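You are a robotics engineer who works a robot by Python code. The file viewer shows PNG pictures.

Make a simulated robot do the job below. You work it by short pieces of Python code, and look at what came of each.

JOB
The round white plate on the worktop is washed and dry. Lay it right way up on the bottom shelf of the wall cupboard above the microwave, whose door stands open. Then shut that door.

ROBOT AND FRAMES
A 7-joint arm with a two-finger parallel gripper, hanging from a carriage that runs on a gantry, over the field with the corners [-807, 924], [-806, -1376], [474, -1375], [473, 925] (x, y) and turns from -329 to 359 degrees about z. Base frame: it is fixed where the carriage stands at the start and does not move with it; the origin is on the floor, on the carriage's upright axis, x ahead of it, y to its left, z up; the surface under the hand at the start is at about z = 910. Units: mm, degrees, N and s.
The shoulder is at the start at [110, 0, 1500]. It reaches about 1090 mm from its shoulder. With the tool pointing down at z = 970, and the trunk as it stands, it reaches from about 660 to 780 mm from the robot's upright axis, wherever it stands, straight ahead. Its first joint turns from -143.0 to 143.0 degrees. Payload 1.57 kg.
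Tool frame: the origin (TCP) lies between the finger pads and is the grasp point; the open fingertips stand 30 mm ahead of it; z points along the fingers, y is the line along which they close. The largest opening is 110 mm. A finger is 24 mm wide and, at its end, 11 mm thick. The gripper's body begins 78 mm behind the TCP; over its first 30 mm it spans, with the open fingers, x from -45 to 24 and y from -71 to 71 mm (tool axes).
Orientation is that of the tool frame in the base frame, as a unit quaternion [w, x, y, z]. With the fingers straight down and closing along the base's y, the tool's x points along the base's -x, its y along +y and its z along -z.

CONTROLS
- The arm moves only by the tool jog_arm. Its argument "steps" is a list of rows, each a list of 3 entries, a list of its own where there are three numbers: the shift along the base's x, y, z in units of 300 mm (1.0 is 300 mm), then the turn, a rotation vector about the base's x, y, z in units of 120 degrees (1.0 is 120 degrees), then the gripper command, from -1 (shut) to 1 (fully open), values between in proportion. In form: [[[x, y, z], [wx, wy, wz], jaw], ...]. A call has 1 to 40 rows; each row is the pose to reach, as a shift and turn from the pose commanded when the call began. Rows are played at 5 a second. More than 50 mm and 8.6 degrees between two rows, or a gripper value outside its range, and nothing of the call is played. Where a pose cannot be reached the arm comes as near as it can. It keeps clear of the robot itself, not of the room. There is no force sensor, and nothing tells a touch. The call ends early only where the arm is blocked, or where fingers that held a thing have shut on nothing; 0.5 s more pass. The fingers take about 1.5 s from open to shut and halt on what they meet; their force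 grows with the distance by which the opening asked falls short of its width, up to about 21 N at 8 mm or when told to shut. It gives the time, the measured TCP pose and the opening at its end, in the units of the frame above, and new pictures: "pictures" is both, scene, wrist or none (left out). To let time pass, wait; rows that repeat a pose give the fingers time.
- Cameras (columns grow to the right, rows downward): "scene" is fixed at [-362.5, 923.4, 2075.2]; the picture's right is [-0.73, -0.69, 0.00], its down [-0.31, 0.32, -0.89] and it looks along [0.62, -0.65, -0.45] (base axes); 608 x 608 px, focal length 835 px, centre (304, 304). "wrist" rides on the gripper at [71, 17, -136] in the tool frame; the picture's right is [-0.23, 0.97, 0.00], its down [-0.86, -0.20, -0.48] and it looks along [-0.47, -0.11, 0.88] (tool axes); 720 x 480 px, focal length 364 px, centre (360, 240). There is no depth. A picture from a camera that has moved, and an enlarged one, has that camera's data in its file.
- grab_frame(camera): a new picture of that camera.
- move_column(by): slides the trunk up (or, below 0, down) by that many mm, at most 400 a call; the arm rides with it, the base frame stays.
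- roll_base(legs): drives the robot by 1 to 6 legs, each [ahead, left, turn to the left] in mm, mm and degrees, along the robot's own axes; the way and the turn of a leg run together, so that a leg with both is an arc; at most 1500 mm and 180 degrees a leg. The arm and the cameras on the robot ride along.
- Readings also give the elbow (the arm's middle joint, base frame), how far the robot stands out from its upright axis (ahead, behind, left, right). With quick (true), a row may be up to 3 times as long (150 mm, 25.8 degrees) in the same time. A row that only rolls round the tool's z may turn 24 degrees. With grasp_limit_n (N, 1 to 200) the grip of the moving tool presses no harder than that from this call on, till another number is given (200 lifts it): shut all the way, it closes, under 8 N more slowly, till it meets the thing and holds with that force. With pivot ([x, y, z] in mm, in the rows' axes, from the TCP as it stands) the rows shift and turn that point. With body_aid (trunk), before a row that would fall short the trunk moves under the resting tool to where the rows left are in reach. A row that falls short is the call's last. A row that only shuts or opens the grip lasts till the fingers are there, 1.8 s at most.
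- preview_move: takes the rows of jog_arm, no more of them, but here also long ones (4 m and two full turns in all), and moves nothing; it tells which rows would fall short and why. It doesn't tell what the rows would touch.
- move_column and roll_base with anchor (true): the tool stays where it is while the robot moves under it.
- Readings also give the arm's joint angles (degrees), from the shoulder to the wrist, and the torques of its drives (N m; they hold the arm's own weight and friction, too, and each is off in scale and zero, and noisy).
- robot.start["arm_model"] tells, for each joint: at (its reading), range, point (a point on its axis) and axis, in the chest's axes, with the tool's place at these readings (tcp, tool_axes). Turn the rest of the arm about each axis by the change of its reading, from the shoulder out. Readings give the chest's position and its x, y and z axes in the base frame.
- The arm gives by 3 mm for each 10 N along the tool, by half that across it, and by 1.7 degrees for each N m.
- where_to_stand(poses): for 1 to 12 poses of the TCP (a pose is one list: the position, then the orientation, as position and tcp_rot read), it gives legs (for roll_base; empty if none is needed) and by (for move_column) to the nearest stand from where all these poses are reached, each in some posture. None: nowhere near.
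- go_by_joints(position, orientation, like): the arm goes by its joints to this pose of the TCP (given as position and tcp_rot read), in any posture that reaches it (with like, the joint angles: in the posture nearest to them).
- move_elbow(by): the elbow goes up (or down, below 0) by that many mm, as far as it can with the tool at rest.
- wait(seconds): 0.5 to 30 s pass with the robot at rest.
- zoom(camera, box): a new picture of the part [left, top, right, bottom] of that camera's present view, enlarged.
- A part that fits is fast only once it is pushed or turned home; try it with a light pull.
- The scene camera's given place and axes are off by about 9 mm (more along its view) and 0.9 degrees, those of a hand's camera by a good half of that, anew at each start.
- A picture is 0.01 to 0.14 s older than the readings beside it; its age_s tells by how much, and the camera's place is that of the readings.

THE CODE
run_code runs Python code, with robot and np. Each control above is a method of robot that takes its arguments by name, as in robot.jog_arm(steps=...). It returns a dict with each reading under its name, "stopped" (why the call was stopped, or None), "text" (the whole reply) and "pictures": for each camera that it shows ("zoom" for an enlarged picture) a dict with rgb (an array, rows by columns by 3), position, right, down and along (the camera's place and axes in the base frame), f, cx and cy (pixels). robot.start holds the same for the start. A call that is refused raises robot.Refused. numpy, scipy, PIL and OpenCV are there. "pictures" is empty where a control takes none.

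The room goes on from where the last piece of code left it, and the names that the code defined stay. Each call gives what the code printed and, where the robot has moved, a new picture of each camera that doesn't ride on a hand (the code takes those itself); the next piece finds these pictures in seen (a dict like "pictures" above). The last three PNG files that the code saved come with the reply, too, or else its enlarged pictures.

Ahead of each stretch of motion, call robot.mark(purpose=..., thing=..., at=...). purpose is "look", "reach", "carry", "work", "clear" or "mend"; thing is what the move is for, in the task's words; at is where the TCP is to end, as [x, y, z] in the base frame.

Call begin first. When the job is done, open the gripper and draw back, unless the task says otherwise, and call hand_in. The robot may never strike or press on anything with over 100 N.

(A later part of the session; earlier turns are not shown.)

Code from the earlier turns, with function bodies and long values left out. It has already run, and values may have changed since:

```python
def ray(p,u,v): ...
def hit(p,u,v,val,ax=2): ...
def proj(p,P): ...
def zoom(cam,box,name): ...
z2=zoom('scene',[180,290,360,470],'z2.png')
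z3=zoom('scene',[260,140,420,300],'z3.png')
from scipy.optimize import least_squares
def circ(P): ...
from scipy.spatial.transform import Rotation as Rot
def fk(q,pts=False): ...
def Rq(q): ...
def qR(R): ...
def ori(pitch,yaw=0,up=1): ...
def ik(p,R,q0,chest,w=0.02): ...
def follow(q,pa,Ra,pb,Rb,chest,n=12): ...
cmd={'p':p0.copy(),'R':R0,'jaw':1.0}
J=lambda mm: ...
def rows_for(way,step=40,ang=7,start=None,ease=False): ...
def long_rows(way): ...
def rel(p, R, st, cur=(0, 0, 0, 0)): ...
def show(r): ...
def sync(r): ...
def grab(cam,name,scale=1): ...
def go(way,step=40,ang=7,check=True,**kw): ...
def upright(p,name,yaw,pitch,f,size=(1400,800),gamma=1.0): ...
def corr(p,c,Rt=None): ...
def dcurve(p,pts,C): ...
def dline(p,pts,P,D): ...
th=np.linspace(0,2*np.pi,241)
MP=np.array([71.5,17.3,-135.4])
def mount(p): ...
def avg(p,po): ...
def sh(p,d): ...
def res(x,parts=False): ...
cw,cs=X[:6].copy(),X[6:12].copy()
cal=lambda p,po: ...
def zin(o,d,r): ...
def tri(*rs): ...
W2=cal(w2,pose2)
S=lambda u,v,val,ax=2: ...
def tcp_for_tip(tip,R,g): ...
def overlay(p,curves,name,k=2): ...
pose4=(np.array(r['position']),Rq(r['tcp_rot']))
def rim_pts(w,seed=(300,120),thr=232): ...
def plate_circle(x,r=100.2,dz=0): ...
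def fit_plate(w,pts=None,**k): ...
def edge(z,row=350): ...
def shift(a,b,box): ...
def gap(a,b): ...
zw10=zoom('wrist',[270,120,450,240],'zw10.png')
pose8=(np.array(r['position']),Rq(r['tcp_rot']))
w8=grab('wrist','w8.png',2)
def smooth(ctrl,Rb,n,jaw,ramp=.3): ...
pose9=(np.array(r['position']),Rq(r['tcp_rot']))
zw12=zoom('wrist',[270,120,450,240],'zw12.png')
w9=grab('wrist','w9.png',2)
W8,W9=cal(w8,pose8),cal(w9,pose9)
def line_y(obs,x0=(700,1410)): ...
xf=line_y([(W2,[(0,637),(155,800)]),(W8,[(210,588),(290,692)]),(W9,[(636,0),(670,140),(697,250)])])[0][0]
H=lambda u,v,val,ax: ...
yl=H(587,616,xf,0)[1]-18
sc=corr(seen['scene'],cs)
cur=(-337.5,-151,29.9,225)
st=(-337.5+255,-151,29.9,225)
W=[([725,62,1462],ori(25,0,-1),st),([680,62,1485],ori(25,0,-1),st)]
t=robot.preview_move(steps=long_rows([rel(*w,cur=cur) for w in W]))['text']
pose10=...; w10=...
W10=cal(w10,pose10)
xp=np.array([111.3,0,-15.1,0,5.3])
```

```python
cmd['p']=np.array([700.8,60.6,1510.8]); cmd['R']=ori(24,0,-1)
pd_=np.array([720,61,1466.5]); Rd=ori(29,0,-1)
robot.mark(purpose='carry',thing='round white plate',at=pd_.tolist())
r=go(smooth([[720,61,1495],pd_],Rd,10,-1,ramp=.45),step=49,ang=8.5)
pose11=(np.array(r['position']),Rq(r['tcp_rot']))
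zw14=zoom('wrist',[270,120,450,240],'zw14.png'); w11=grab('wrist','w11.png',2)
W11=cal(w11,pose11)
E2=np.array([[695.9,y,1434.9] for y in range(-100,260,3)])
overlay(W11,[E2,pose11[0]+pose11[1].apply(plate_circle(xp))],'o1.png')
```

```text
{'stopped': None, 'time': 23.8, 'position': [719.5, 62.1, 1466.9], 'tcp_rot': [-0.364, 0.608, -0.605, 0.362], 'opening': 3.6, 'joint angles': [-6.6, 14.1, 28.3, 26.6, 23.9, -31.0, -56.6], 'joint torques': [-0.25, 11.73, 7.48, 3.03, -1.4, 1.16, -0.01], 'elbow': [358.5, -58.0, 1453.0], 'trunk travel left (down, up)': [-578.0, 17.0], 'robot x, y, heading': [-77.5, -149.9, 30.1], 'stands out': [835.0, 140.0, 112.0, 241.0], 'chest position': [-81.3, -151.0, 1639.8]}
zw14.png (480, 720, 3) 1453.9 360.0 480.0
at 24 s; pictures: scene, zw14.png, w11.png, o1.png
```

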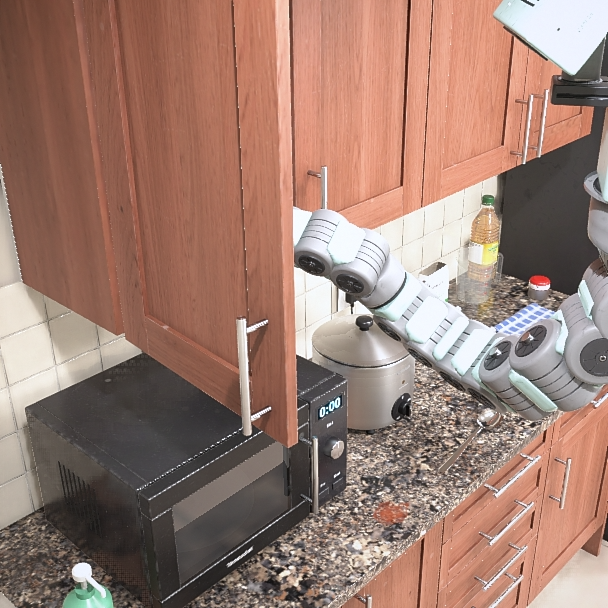

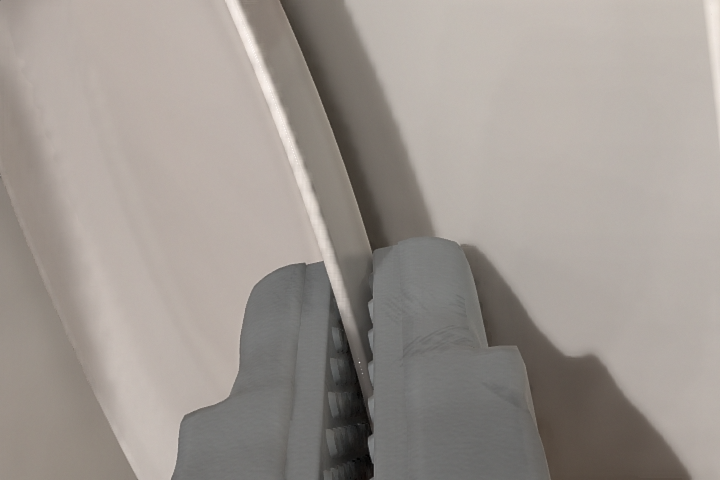

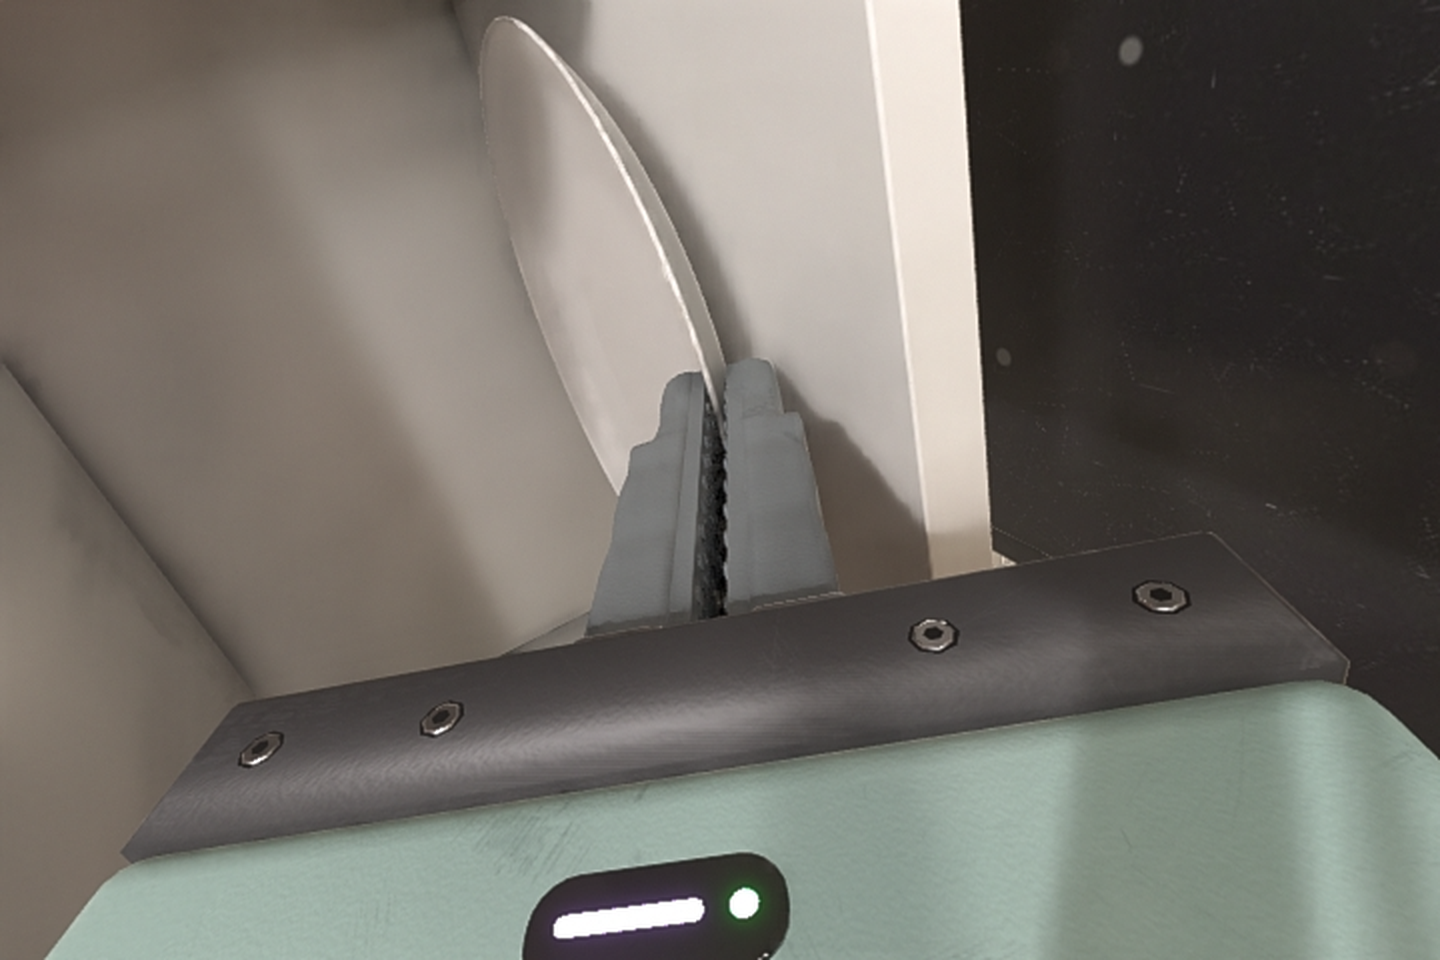

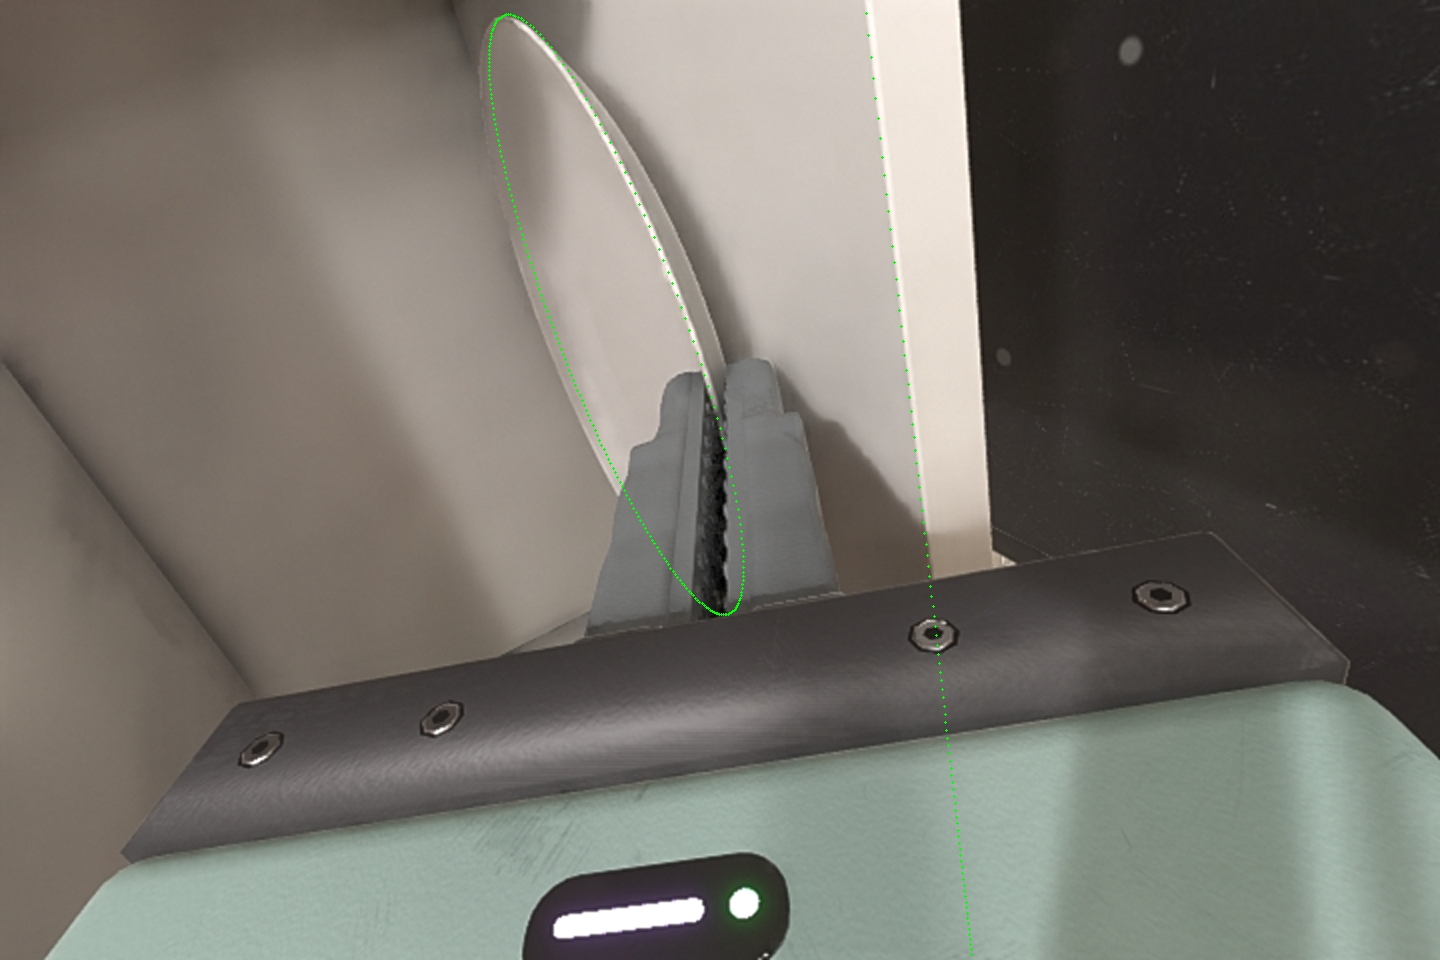

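```python
pe=pd_+[-45,0,14]
robot.mark(purpose='clear',thing='round white plate',at=pe.tolist())
g=J(16)
r=go([(pd_,Rd,g),(pd_+[-4,0,0],Rd,g),(pd_+[-11,0,1],Rd,g),(pd_+[-21,0,3],Rd,g),(pd_+[-34,0,8],Rd,g),(pe,Rd,g)])
pose12=(np.array(r['position']),Rq(r['tcp_rot']))
w12=grab('wrist','w12.png',2); W12=cal(w12,pose12)
C2=np.c_[829+100.2*np.cos(th),61.5+100.2*np.sin(th),1454+0*th]
overlay(W12,[E2,C2],'o1.png')
u12=upright(W12,'u12.png',20,15,800,size=(1200,900),gamma=.8)
```

```text
{'stopped': None, 'time': 26.4, 'position': [674.4, 60.1, 1481.5], 'tcp_rot': [-0.36, 0.61, -0.609, 0.358], 'opening': 15.6, 'joint angles': [0.1, 13.7, 26.5, 30.9, 26.6, -35.2, -52.5], 'joint torques': [0.08, 10.52, 4.68, 1.77, -1.29, 0.6, -0.01], 'elbow': [350.6, -76.6, 1460.8], 'trunk travel left (down, up)': [-578.0, 17.0], 'robot x, y, heading': [-77.5, -149.9, 30.1], 'stands out': [797.0, 140.0, 111.0, 230.0], 'chest position': [-81.2, -151.0, 1639.7]}
at 26 s; pictures: scene, w12.png, o1.png, u12.png
```

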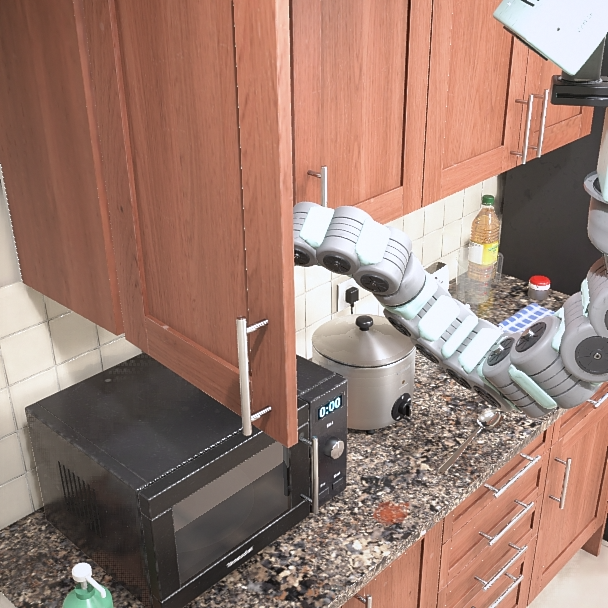

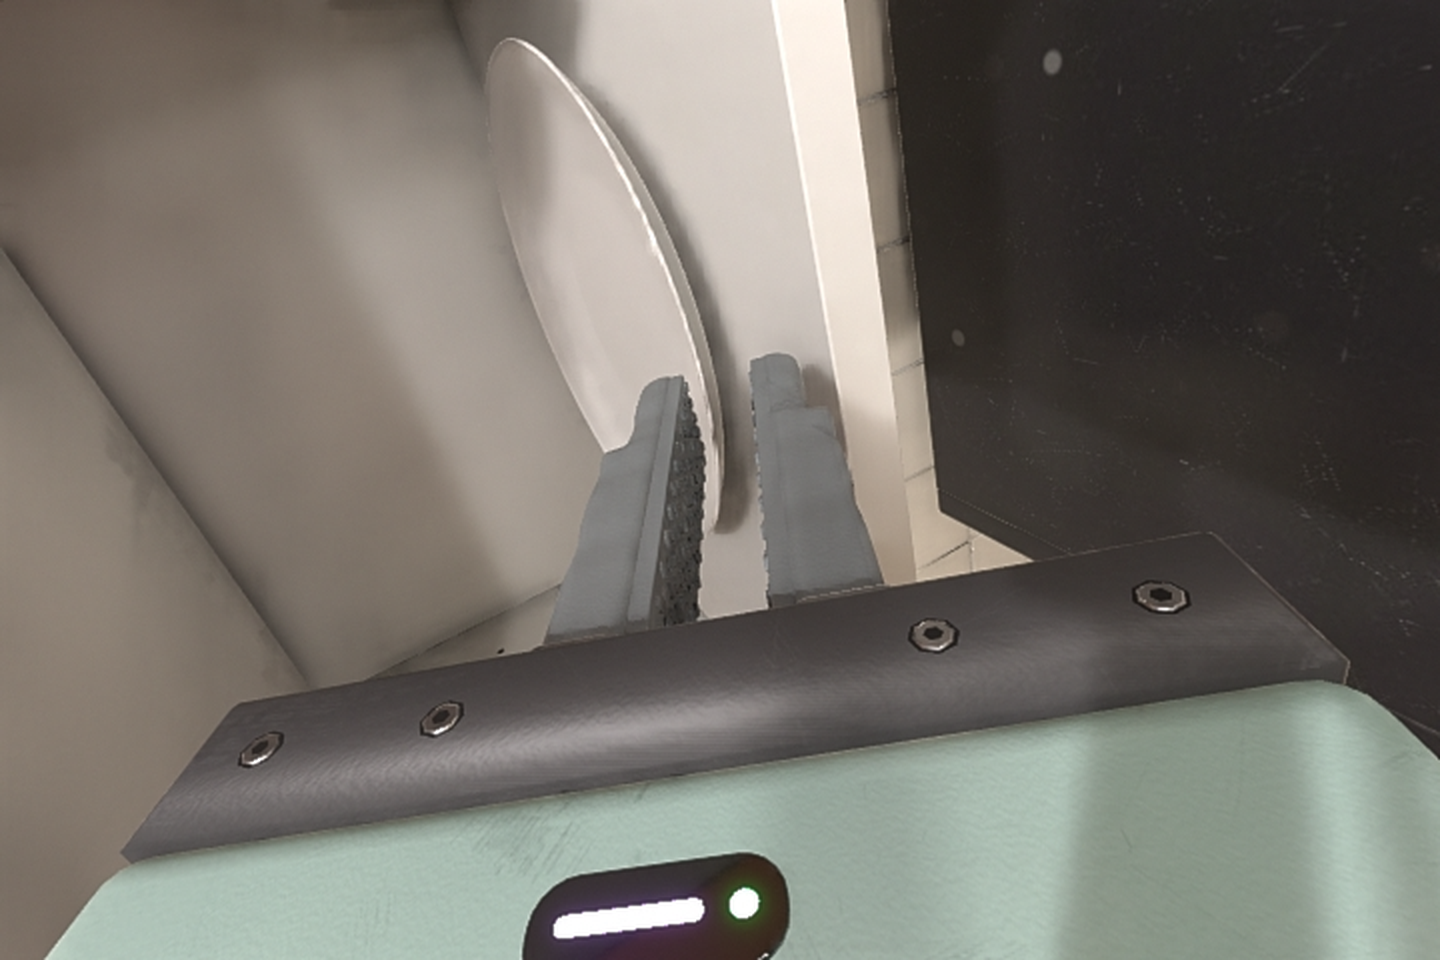

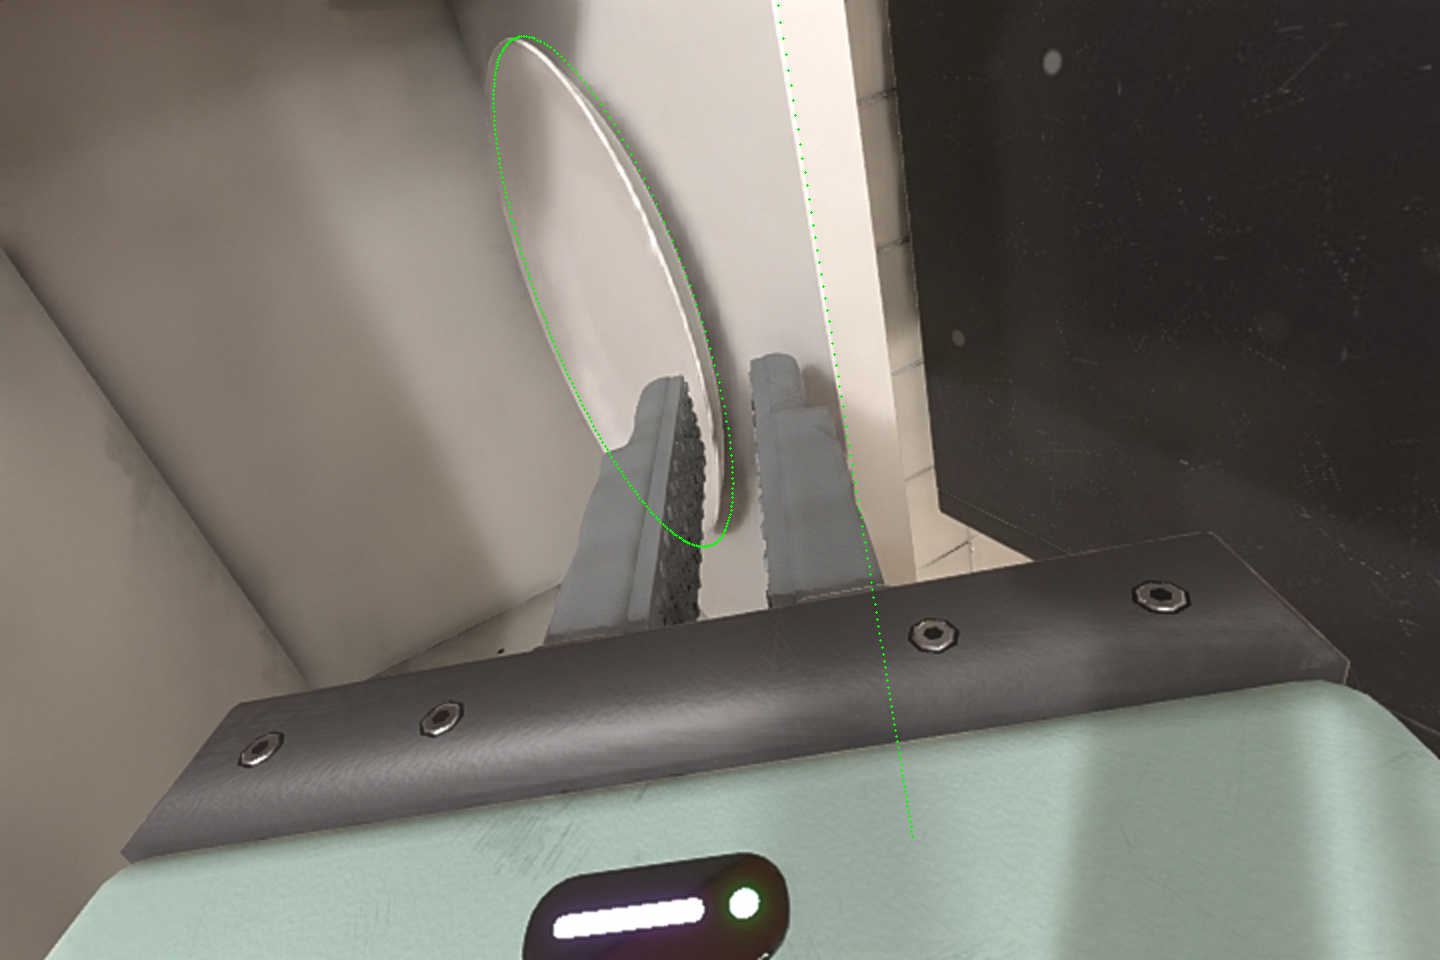

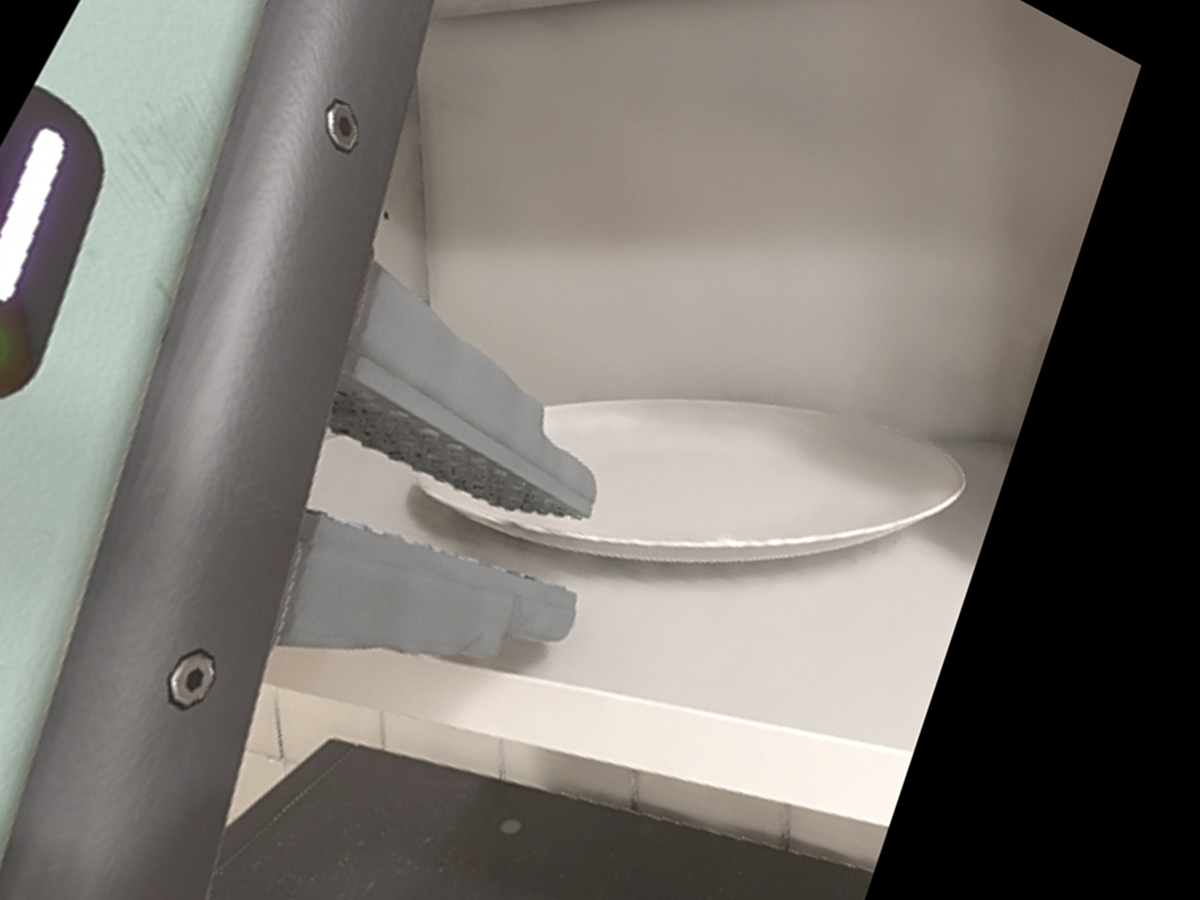

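```python
pts=[(560,404),(650,399),(750,403),(850,420),(920,443),(965,481),(920,515),(850,533),(750,544),(650,544),(560,536),(480,518),(425,490)]
def circ3(x):
    return x[:3]+Rot.from_euler('xy',x[3:5],degrees=True).apply(np.c_[100*np.cos(th),100*np.sin(th),0*th])
f=least_squares(lambda x:dcurve(u12,pts,circ3(x)),[830,61,1454,0,0]); print('plate',f.x,f.fun)
Z2=corr(z2,cs)
a=hit(Z2,364,533,1418.5); b=hit(Z2,398,515,1418.5); c=S(252,680,1418.5); print('outer free',a,'inner free',b,'outer hinge',c,'carcass',S(232,670,1416),S(248,666,1416))
d=(a-c)/np.linalg.norm(a-c); nrm=np.array([d[1],-d[0],0]); print(np.linalg.norm(a-c),np.degrees(np.arctan2(d[1],-d[0])),nrm)
def ondoor(p,u,v,off=0):
    o,dd=ray(p,u,v); return o+dd*((a+nrm*off-o)@nrm)/(dd@nrm)
print('posts',ondoor(Z2,290,108),ondoor(Z2,300,402),'stile',ondoor(Z2,243,312),'bar top',ondoor(Z2,206,94,32),ondoor(Z2,227,485,32))
def door_pose(phi,yaw,pitch=10,rad=362,z=1665,gap=0,Hn=np.array([677.5,278.])):
    ph=np.radians(phi); dr=np.array([-np.cos(ph),-np.sin(ph),0]); n=np.array([-np.sin(ph),np.cos(ph),0])
    R=ori(pitch,yaw,-1); cs_=R.apply([[sx*12,sy*10,30.5] for sx in(1,-1) for sy in (1,-1)])
    p=np.r_[Hn,z]+rad*dr-R.apply([12,0,30.5])
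    return p+n*(gap-((p+cs_-np.r_[Hn,z])@n).min()),R
cur=(-81,-151,30,225)
for st in [(-380,-151,30,225),(-350,-100,30,225),(-380,-60,30,225),(-330,-151,30,225)]:
    yw=lambda ph:np.interp(ph,[-10,30,90],[-25,-22,0])
    W=[([205,230,1620],ori(16,-15,-1)),([205,340,1660],ori(10,-25,-1))]+[door_pose(ph,yw(ph)) for ph in(-8,10,30,50,70,90)]
    print(st,robot.preview_move(steps=long_rows([rel(p,R,st,cur) for p,R in W]))['text'])
print([w[0] for w in W])
```

```text
plate [ 831.8   61.5 1456.7   -0.2    0.5] [ 0.6  0.7  0.7 -1.  -2.1  1.7 -1.4 -1.4 -0.4  0.4  1.4  1.1 -1.2]
outer free [ 273.6  303.9 1418.5] inner free [ 272.1  286.7 1418.5] outer hinge [ 665.2  280.1 1418.5] carcass [ 694.9  279.  1416. ] [ 691.   266.1 1416. ]
392.37112418126685 3.485370738361305 [0.1 1.  0. ]
posts [ 309.9  301.7 1589.5] [ 309.7  301.7 1461. ] stile [ 342.8  299.7 1486.6] bar top [ 320.   333.2 1603.8] [ 318.5  333.2 1434.1]
(-380, -151, 30, 225) every row is in reach
(-350, -100, 30, 225) every row is in reach
(-380, -60, 30, 225) every row is in reach
(-330, -151, 30, 225) every row is in reach
[[205, 230, 1620], [205, 340, 1660], array([ 296.9,  352.4, 1670.3]), array([ 298.1,  239.1, 1670.3]), array([ 340. ,  120.6, 1670.3]), array([ 417.6,   20.9, 1670.3]), array([ 523.8,  -45.9, 1670.3]), array([ 645.7,  -72. , 1670.3])]
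at 26 s; pictures: scene
```

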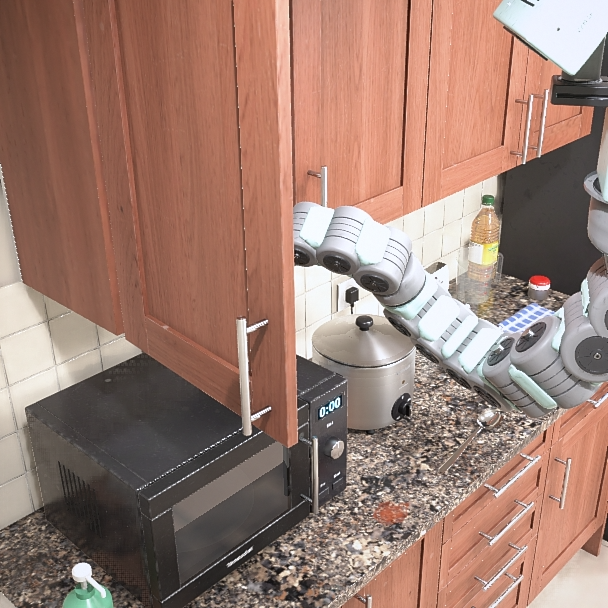

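```python
st=(-370,-80,30,225)
q=np.array(r['joint angles']); pa,Ra=rel(cmd['p'],cmd['R'],cur)
for p,R in W:
    pb,Rb=rel(p,R,st); q,e=follow(q,pa,Ra,pb,Rb,np.array([0,0,1413.9])); pa,Ra=pb,Rb; print(np.array(p),q,round(e,1))
dv=np.array([st[0]-cur[0],st[1]-cur[1],0.]); leg=Rot.from_euler('z',-30.05,degrees=True).apply(dv)
robot.mark(purpose='reach',thing='cupboard door',at=(cmd['p']+dv).tolist())
r=robot.roll_base(legs=[[leg[0],leg[1],0]]); show(r)
pose13=(np.array(r['position']),Rq(r['tcp_rot']))
w13=grab('wrist','w13.png',2); W13=cal(w13,pose13)
print(w13['position']-pose13[1].apply(MP))
u13=upright(W13,'u13.png',20,10,800,size=(1200,1000),gamma=.8)
```

```text
[ 205  230 1620] [-72.5  23.3  36.   22.2 -43.1 -39.  -71.5] 76.3
[ 205  340 1660] [-65.9  26.6  17.6  16.  -77.7 -33.6 -54.5] 46.8
[ 296.9  352.4 1670.3] [-34.9  32.2  -0.9   4.4 -81.3 -31.8 -24. ] 1.4
[ 298.1  239.1 1670.3] [-17.8  26.5 -11.4  19.9 -91.4 -32.3 -69.4] 0.0
[ 340.   120.6 1670.3] [ -1.6  26.  -15.7  24.9 -84.4 -31.2 -89.7] 0.0
[ 417.6   20.9 1670.3] [ 20.9  25.7 -17.2  26.1 -58.3 -31.9 -96.9] 0.0
[ 523.8  -45.9 1670.3] [ 33.3  28.   -8.9  19.  -22.1 -27.  -84.4] 0.0
[ 645.7  -72.  1670.3] [ 21.8  30.8   6.3  10.5   4.6 -16.9 -93.9] 74.5
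{'stopped': None, 'time': 28.6, 'position': [384.7, 133.6, 1480.3], 'tcp_rot': [-0.36, 0.611, -0.608, 0.358], 'opening': 15.6, 'joint angles': [0.0, 13.7, 26.5, 30.9, 26.6, -35.1, -52.5], 'joint torques': [0.08, 10.5, 4.81, 1.25, -1.28, 0.64, -0.08], 'elbow': [61.4, -1.6, 1459.5], 'trunk travel left (down, up)': [-578.0, 17.0], 'robot x, y, heading': [-371.3, -82.5, 29.8], 'stands out': [798.0, 140.0, 111.0, 229.0], 'chest position': [-369.9, -80.5, 1639.8]}
[ 385.4  133.2 1479.8]
at 29 s; pictures: scene, w13.png, u13.png
```

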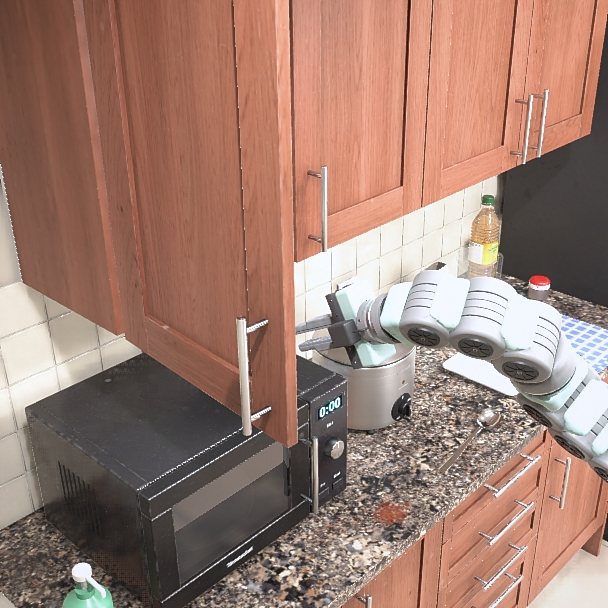

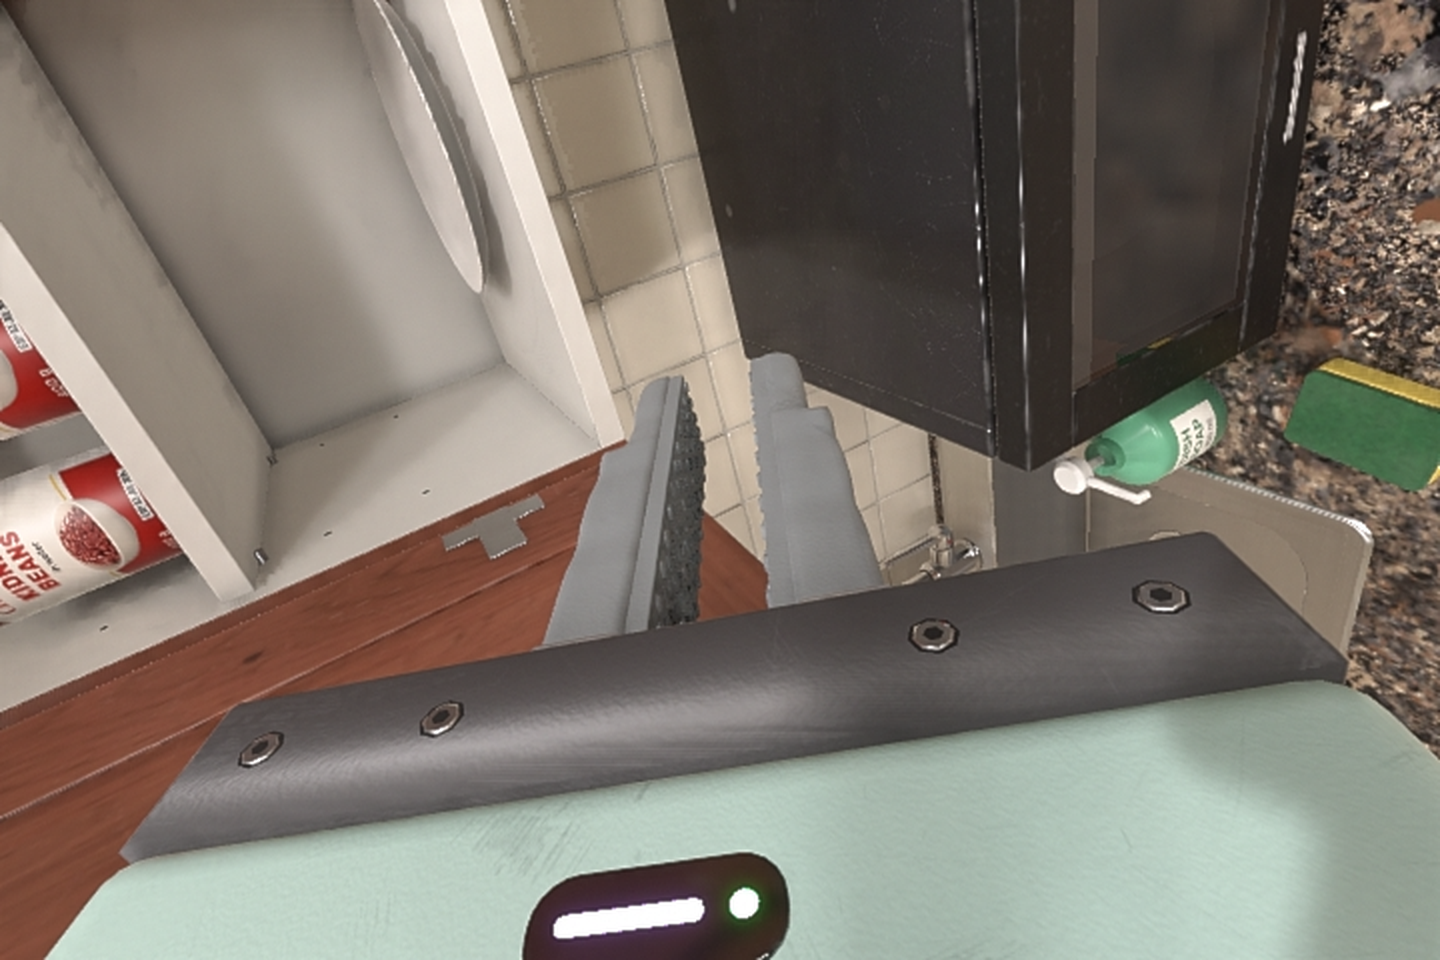

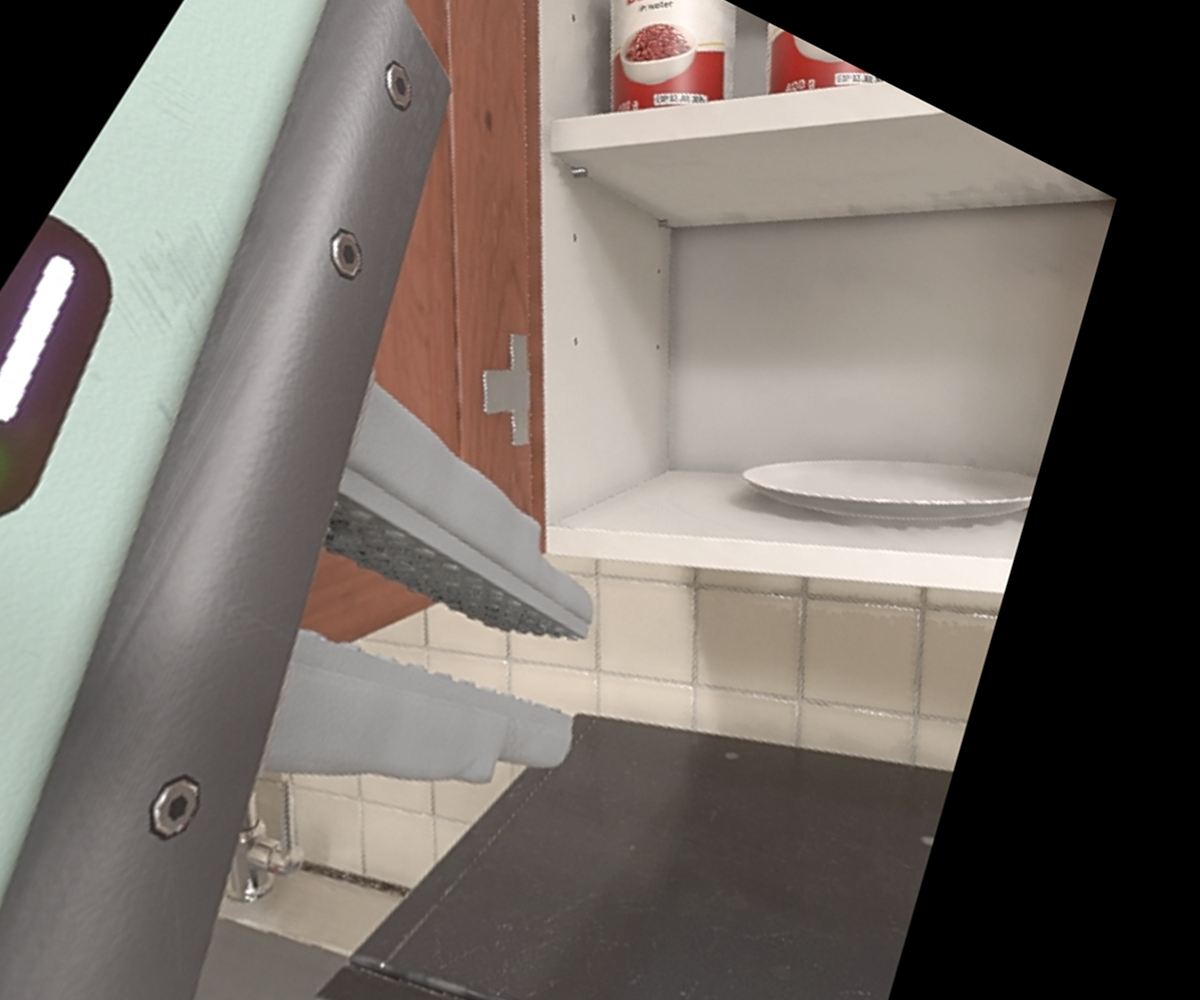

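```python
cmd['p']=np.array([385.0,133.4,1480.2]); cmd['R']=ori(29,0,-1)
print(np.degrees((pose13[1]*cmd['R'].inv()).as_rotvec()))
Hn=np.array([677.,279.])
def door_pose(phi,yaw,pitch=8,rad=362,z=1650,gap=0):
    ph=np.radians(phi); dr=np.array([-np.cos(ph),-np.sin(ph),0]); n=np.array([-np.sin(ph),np.cos(ph),0])
    R=ori(pitch,yaw,-1); c_=R.apply([[sx*12,sy*19,30.5] for sx in(1,-1) for sy in (1,-1)])
    p=np.r_[Hn,z]+rad*dr-R.apply([12,0,30.5])
    return p+n*(gap-((p+c_-np.r_[Hn,z])@n).min()),R
def boxpts(lo_,hi_): return np.array(np.meshgrid(*[np.linspace(a_,b_,6) for a_,b_ in zip(lo_,hi_)])).reshape(3,-1).T
FING=boxpts([-12,-24,-78],[12,24,31]); BODY=np.r_[boxpts([-50,-72,-135],[26,72,-76]),boxpts([45,-10,-160],[100,45,-120]),boxpts([-60,-60,-260],[60,60,-160])]
def door_clear(p,R,phi,pts):
    P=p+R.apply(pts); ph=np.radians(phi); e=P[:,:2]-Hn; a_=e@[-np.cos(ph),-np.sin(ph)]; n_=e@[-np.sin(ph),np.cos(ph)]
    d1=np.hypot(np.maximum(0,a_-404),np.maximum(0,np.maximum(n_,-19-n_)))
    d2=np.hypot(np.maximum(0,np.hypot(a_-366,n_-np.clip(n_,0,36))-7),np.maximum(0,P[:,2]-1612))
    return round(float(min(d1.min(),d2.min())))
for y0 in (-15,-20):
    yw=lambda ph:np.interp(ph,[-10,35,90],[y0,y0,-2])
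    pc,Rc=door_pose(-3.5,y0,gap=18)
    way=smooth([[150,175,1550],[150,385,1655],pc],Rc,15,g,ramp=.25)
    print([door_clear(p,R,-3.5,FING) for p,R,_ in way],[door_clear(p,R,-3.5,BODY) for p,R,_ in way])
    phs=np.linspace(-3.5,90,22); push=[door_pose(ph,yw(ph))+(g,) for ph in phs]
    print([door_clear(p,R,ph,BODY) for (p,R,_),ph in zip(push,phs)])
    rows=rows_for(way+push,49,8.5); print(y0,len(rows),robot.preview_move(steps=rows)['text'])
```

```text
[0.  0.  0.3]
[129, 128, 123, 115, 101, 83, 63, 45, 39, 40, 29, 22, 16, 14, 14] [90, 88, 87, 77, 68, 74, 90, 110, 125, 133, 124, 100, 78, 64, 59]
[55, 55, 56, 58, 60, 62, 65, 68, 71, 74, 75, 74, 74, 73, 73, 72, 72, 72, 72, 72, 72, 73]
-15 37 every row is in reach
[129, 128, 124, 114, 100, 83, 64, 45, 39, 39, 29, 21, 15, 14, 14] [90, 87, 87, 76, 66, 71, 87, 107, 123, 131, 124, 101, 80, 67, 63]
[55, 57, 58, 60, 63, 65, 68, 71, 74, 75, 74, 74, 73, 73, 72, 72, 72, 72, 72, 72, 72, 73]
-20 37 every row is in reach
at 29 s; pictures: scene
```

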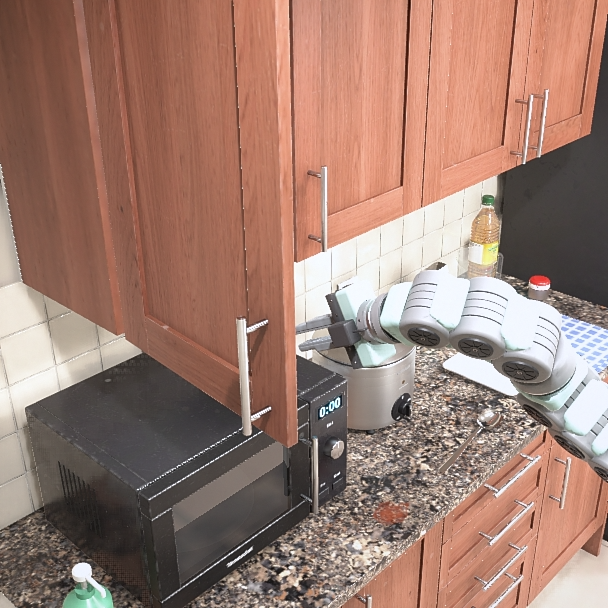

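```python
y0=-20; yw=lambda ph:np.interp(ph,[-10,35,90],[y0,y0,-2]); ZD=1660
pc,Rc=door_pose(-3.5,y0,gap=18,z=ZD)
robot.mark(purpose='reach',thing='cupboard door',at=pc.tolist())
r=go(smooth([[150,175,1555],[150,385,1665],pc],Rc,16,g,ramp=.25),step=49,ang=8.5)
pose14=(np.array(r['position']),Rq(r['tcp_rot'])); print(pc)
w14=grab('wrist','w14.png',2); W14=cal(w14,pose14)
zs14=zoom('scene',[200,180,400,380],'zs14.png')
```

```text
{'stopped': None, 'time': 35.8, 'position': [291.9, 340.1, 1662.7], 'tcp_rot': [0.376, -0.437, 0.617, -0.536], 'opening': 15.6, 'joint angles': [-26.9, 23.1, -3.5, 19.9, -81.2, -30.5, -59.5], 'joint torques': [-0.01, 13.17, 0.81, 1.97, -1.16, 0.85, -0.01], 'elbow': [-66.7, 353.2, 1525.0], 'trunk travel left (down, up)': [-578.0, 17.0], 'robot x, y, heading': [-371.7, -82.4, 29.8], 'stands out': [814.0, 140.0, 321.0, 102.0], 'chest position': [-371.9, -79.7, 1639.3]}
[ 292.5  341.4 1664.2]
zs14.png (608, 608, 3) 2539.1 316.2 377.0
at 36 s; pictures: scene, w14.png, zs14.png
```

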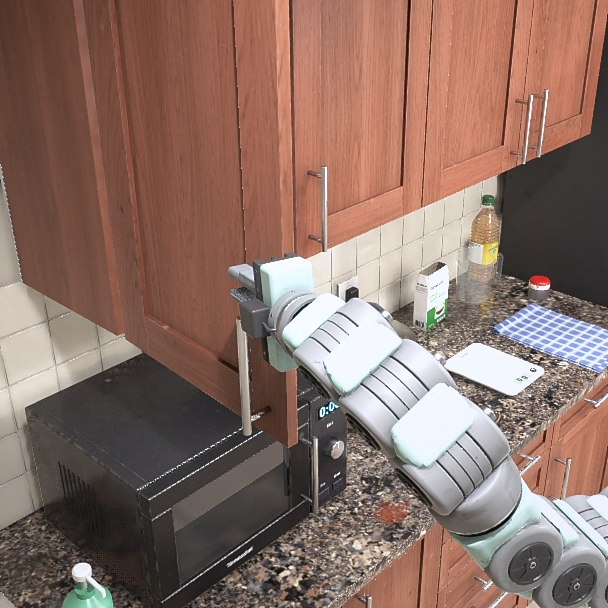

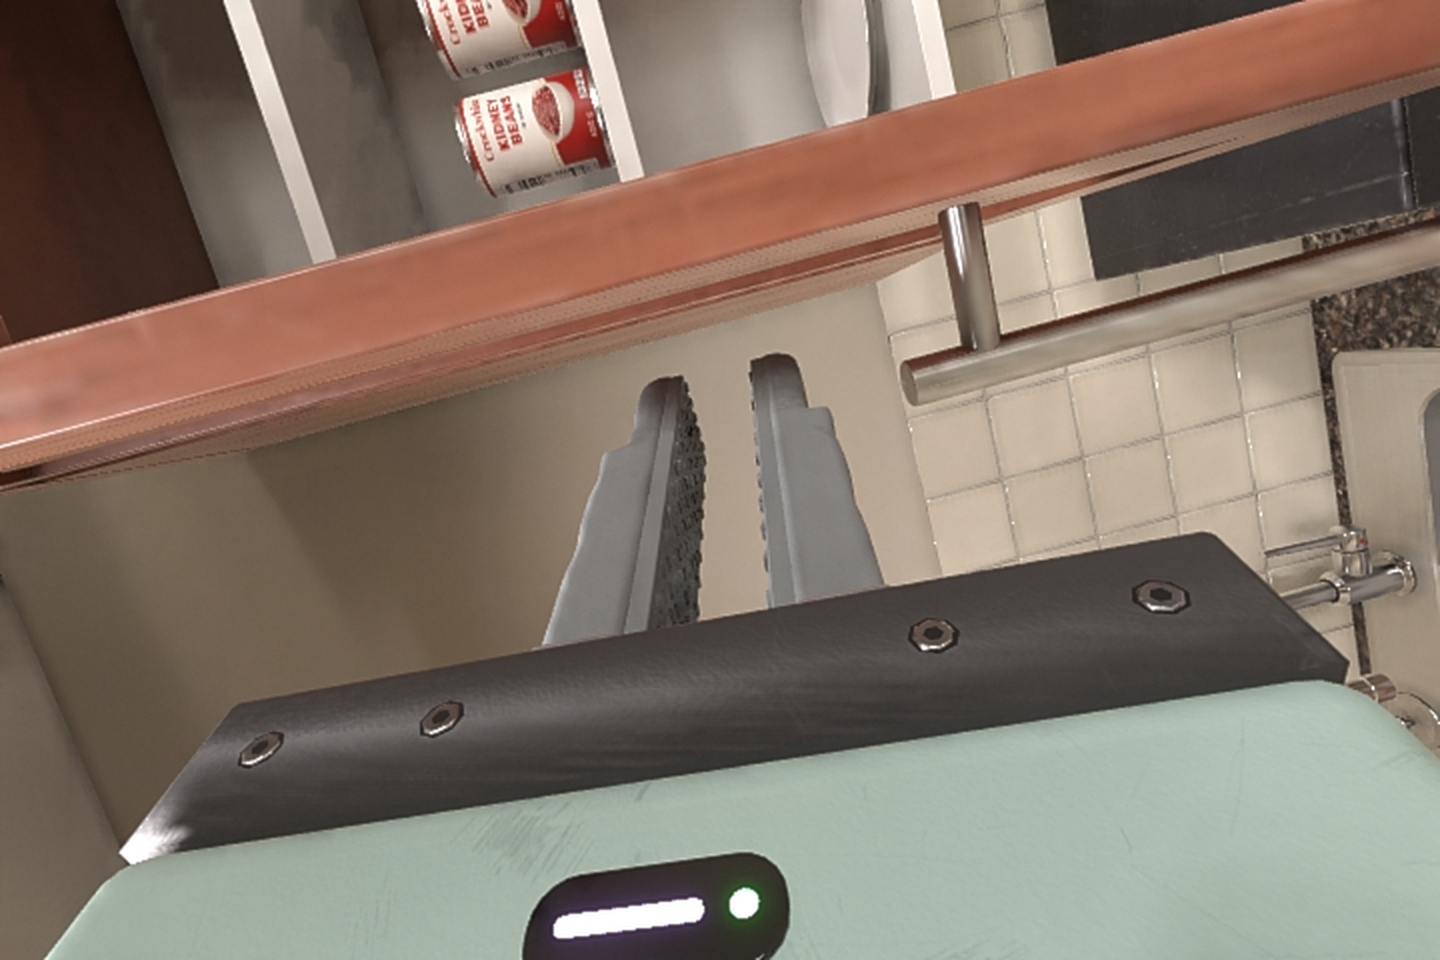

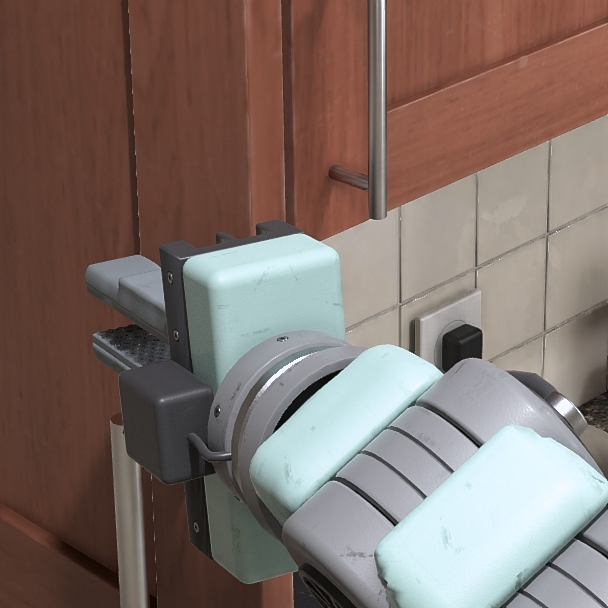

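```python
A_,e1=tri(ray(W14,907/2,383/2),ray(Z2,206,94)); B_,e2=tri(ray(W14,958/2,207/2),ray(Z2,290,108)); print(A_,e1,B_,e2)
print('edge',hit(W14,700/2,262/2,274,0),hit(W14,680/2,167/2,273,0))
if np.linalg.norm(B_-[310,302,1589])<12:
    n=32; u=(np.arange(n)+.5)/n; v=np.minimum(1,np.minimum(u/.25+.1,(1-u)/.3+.05)); phs=-6.3+(86+6.3)*np.cumsum(v)/v.sum()
    push=[door_pose(ph,yw(ph),z=ZD)+(g,) for ph in phs]
    robot.mark(purpose='work',thing='cupboard door',at=door_pose(90,yw(90),z=ZD)[0].tolist())
    r=go(push,step=49,ang=8.5)
    if r:
        pose15=(np.array(r['position']),Rq(r['tcp_rot'])); print(push[-1][0])
        w15=grab('wrist','w15.png',2); W15=cal(w15,pose15)
        zs15=zoom('scene',[220,90,420,290],'zs15.png')
```

```text
[ 315.2  337.  1610.3] [2.9, 2.9] [ 312.8  299.  1590.1] [2.5, 2.5]
edge [ 274.   300.8 1658.3] [ 273.   284.  1657.5]
{'stopped': None, 'time': 42.5, 'position': [621.0, -68.3, 1663.2], 'tcp_rot': [0.451, -0.519, 0.548, -0.477], 'opening': 15.6, 'joint angles': [52.9, 27.6, -15.1, 11.7, -14.1, -16.3, -82.8], 'joint torques': [0.31, 13.69, -0.99, 3.94, -0.11, 0.94, -0.03], 'elbow': [170.7, -63.4, 1578.6], 'trunk travel left (down, up)': [-578.0, 17.0], 'robot x, y, heading': [-371.7, -82.4, 29.8], 'stands out': [898.0, 140.0, 111.0, 514.0], 'chest position': [-371.3, -79.2, 1641.0]}
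[ 619.7  -68.2 1664.2]
zs15.png (608, 608, 3) 2539.1 255.4 650.6
at 43 s; pictures: scene, w15.png, zs15.png
```

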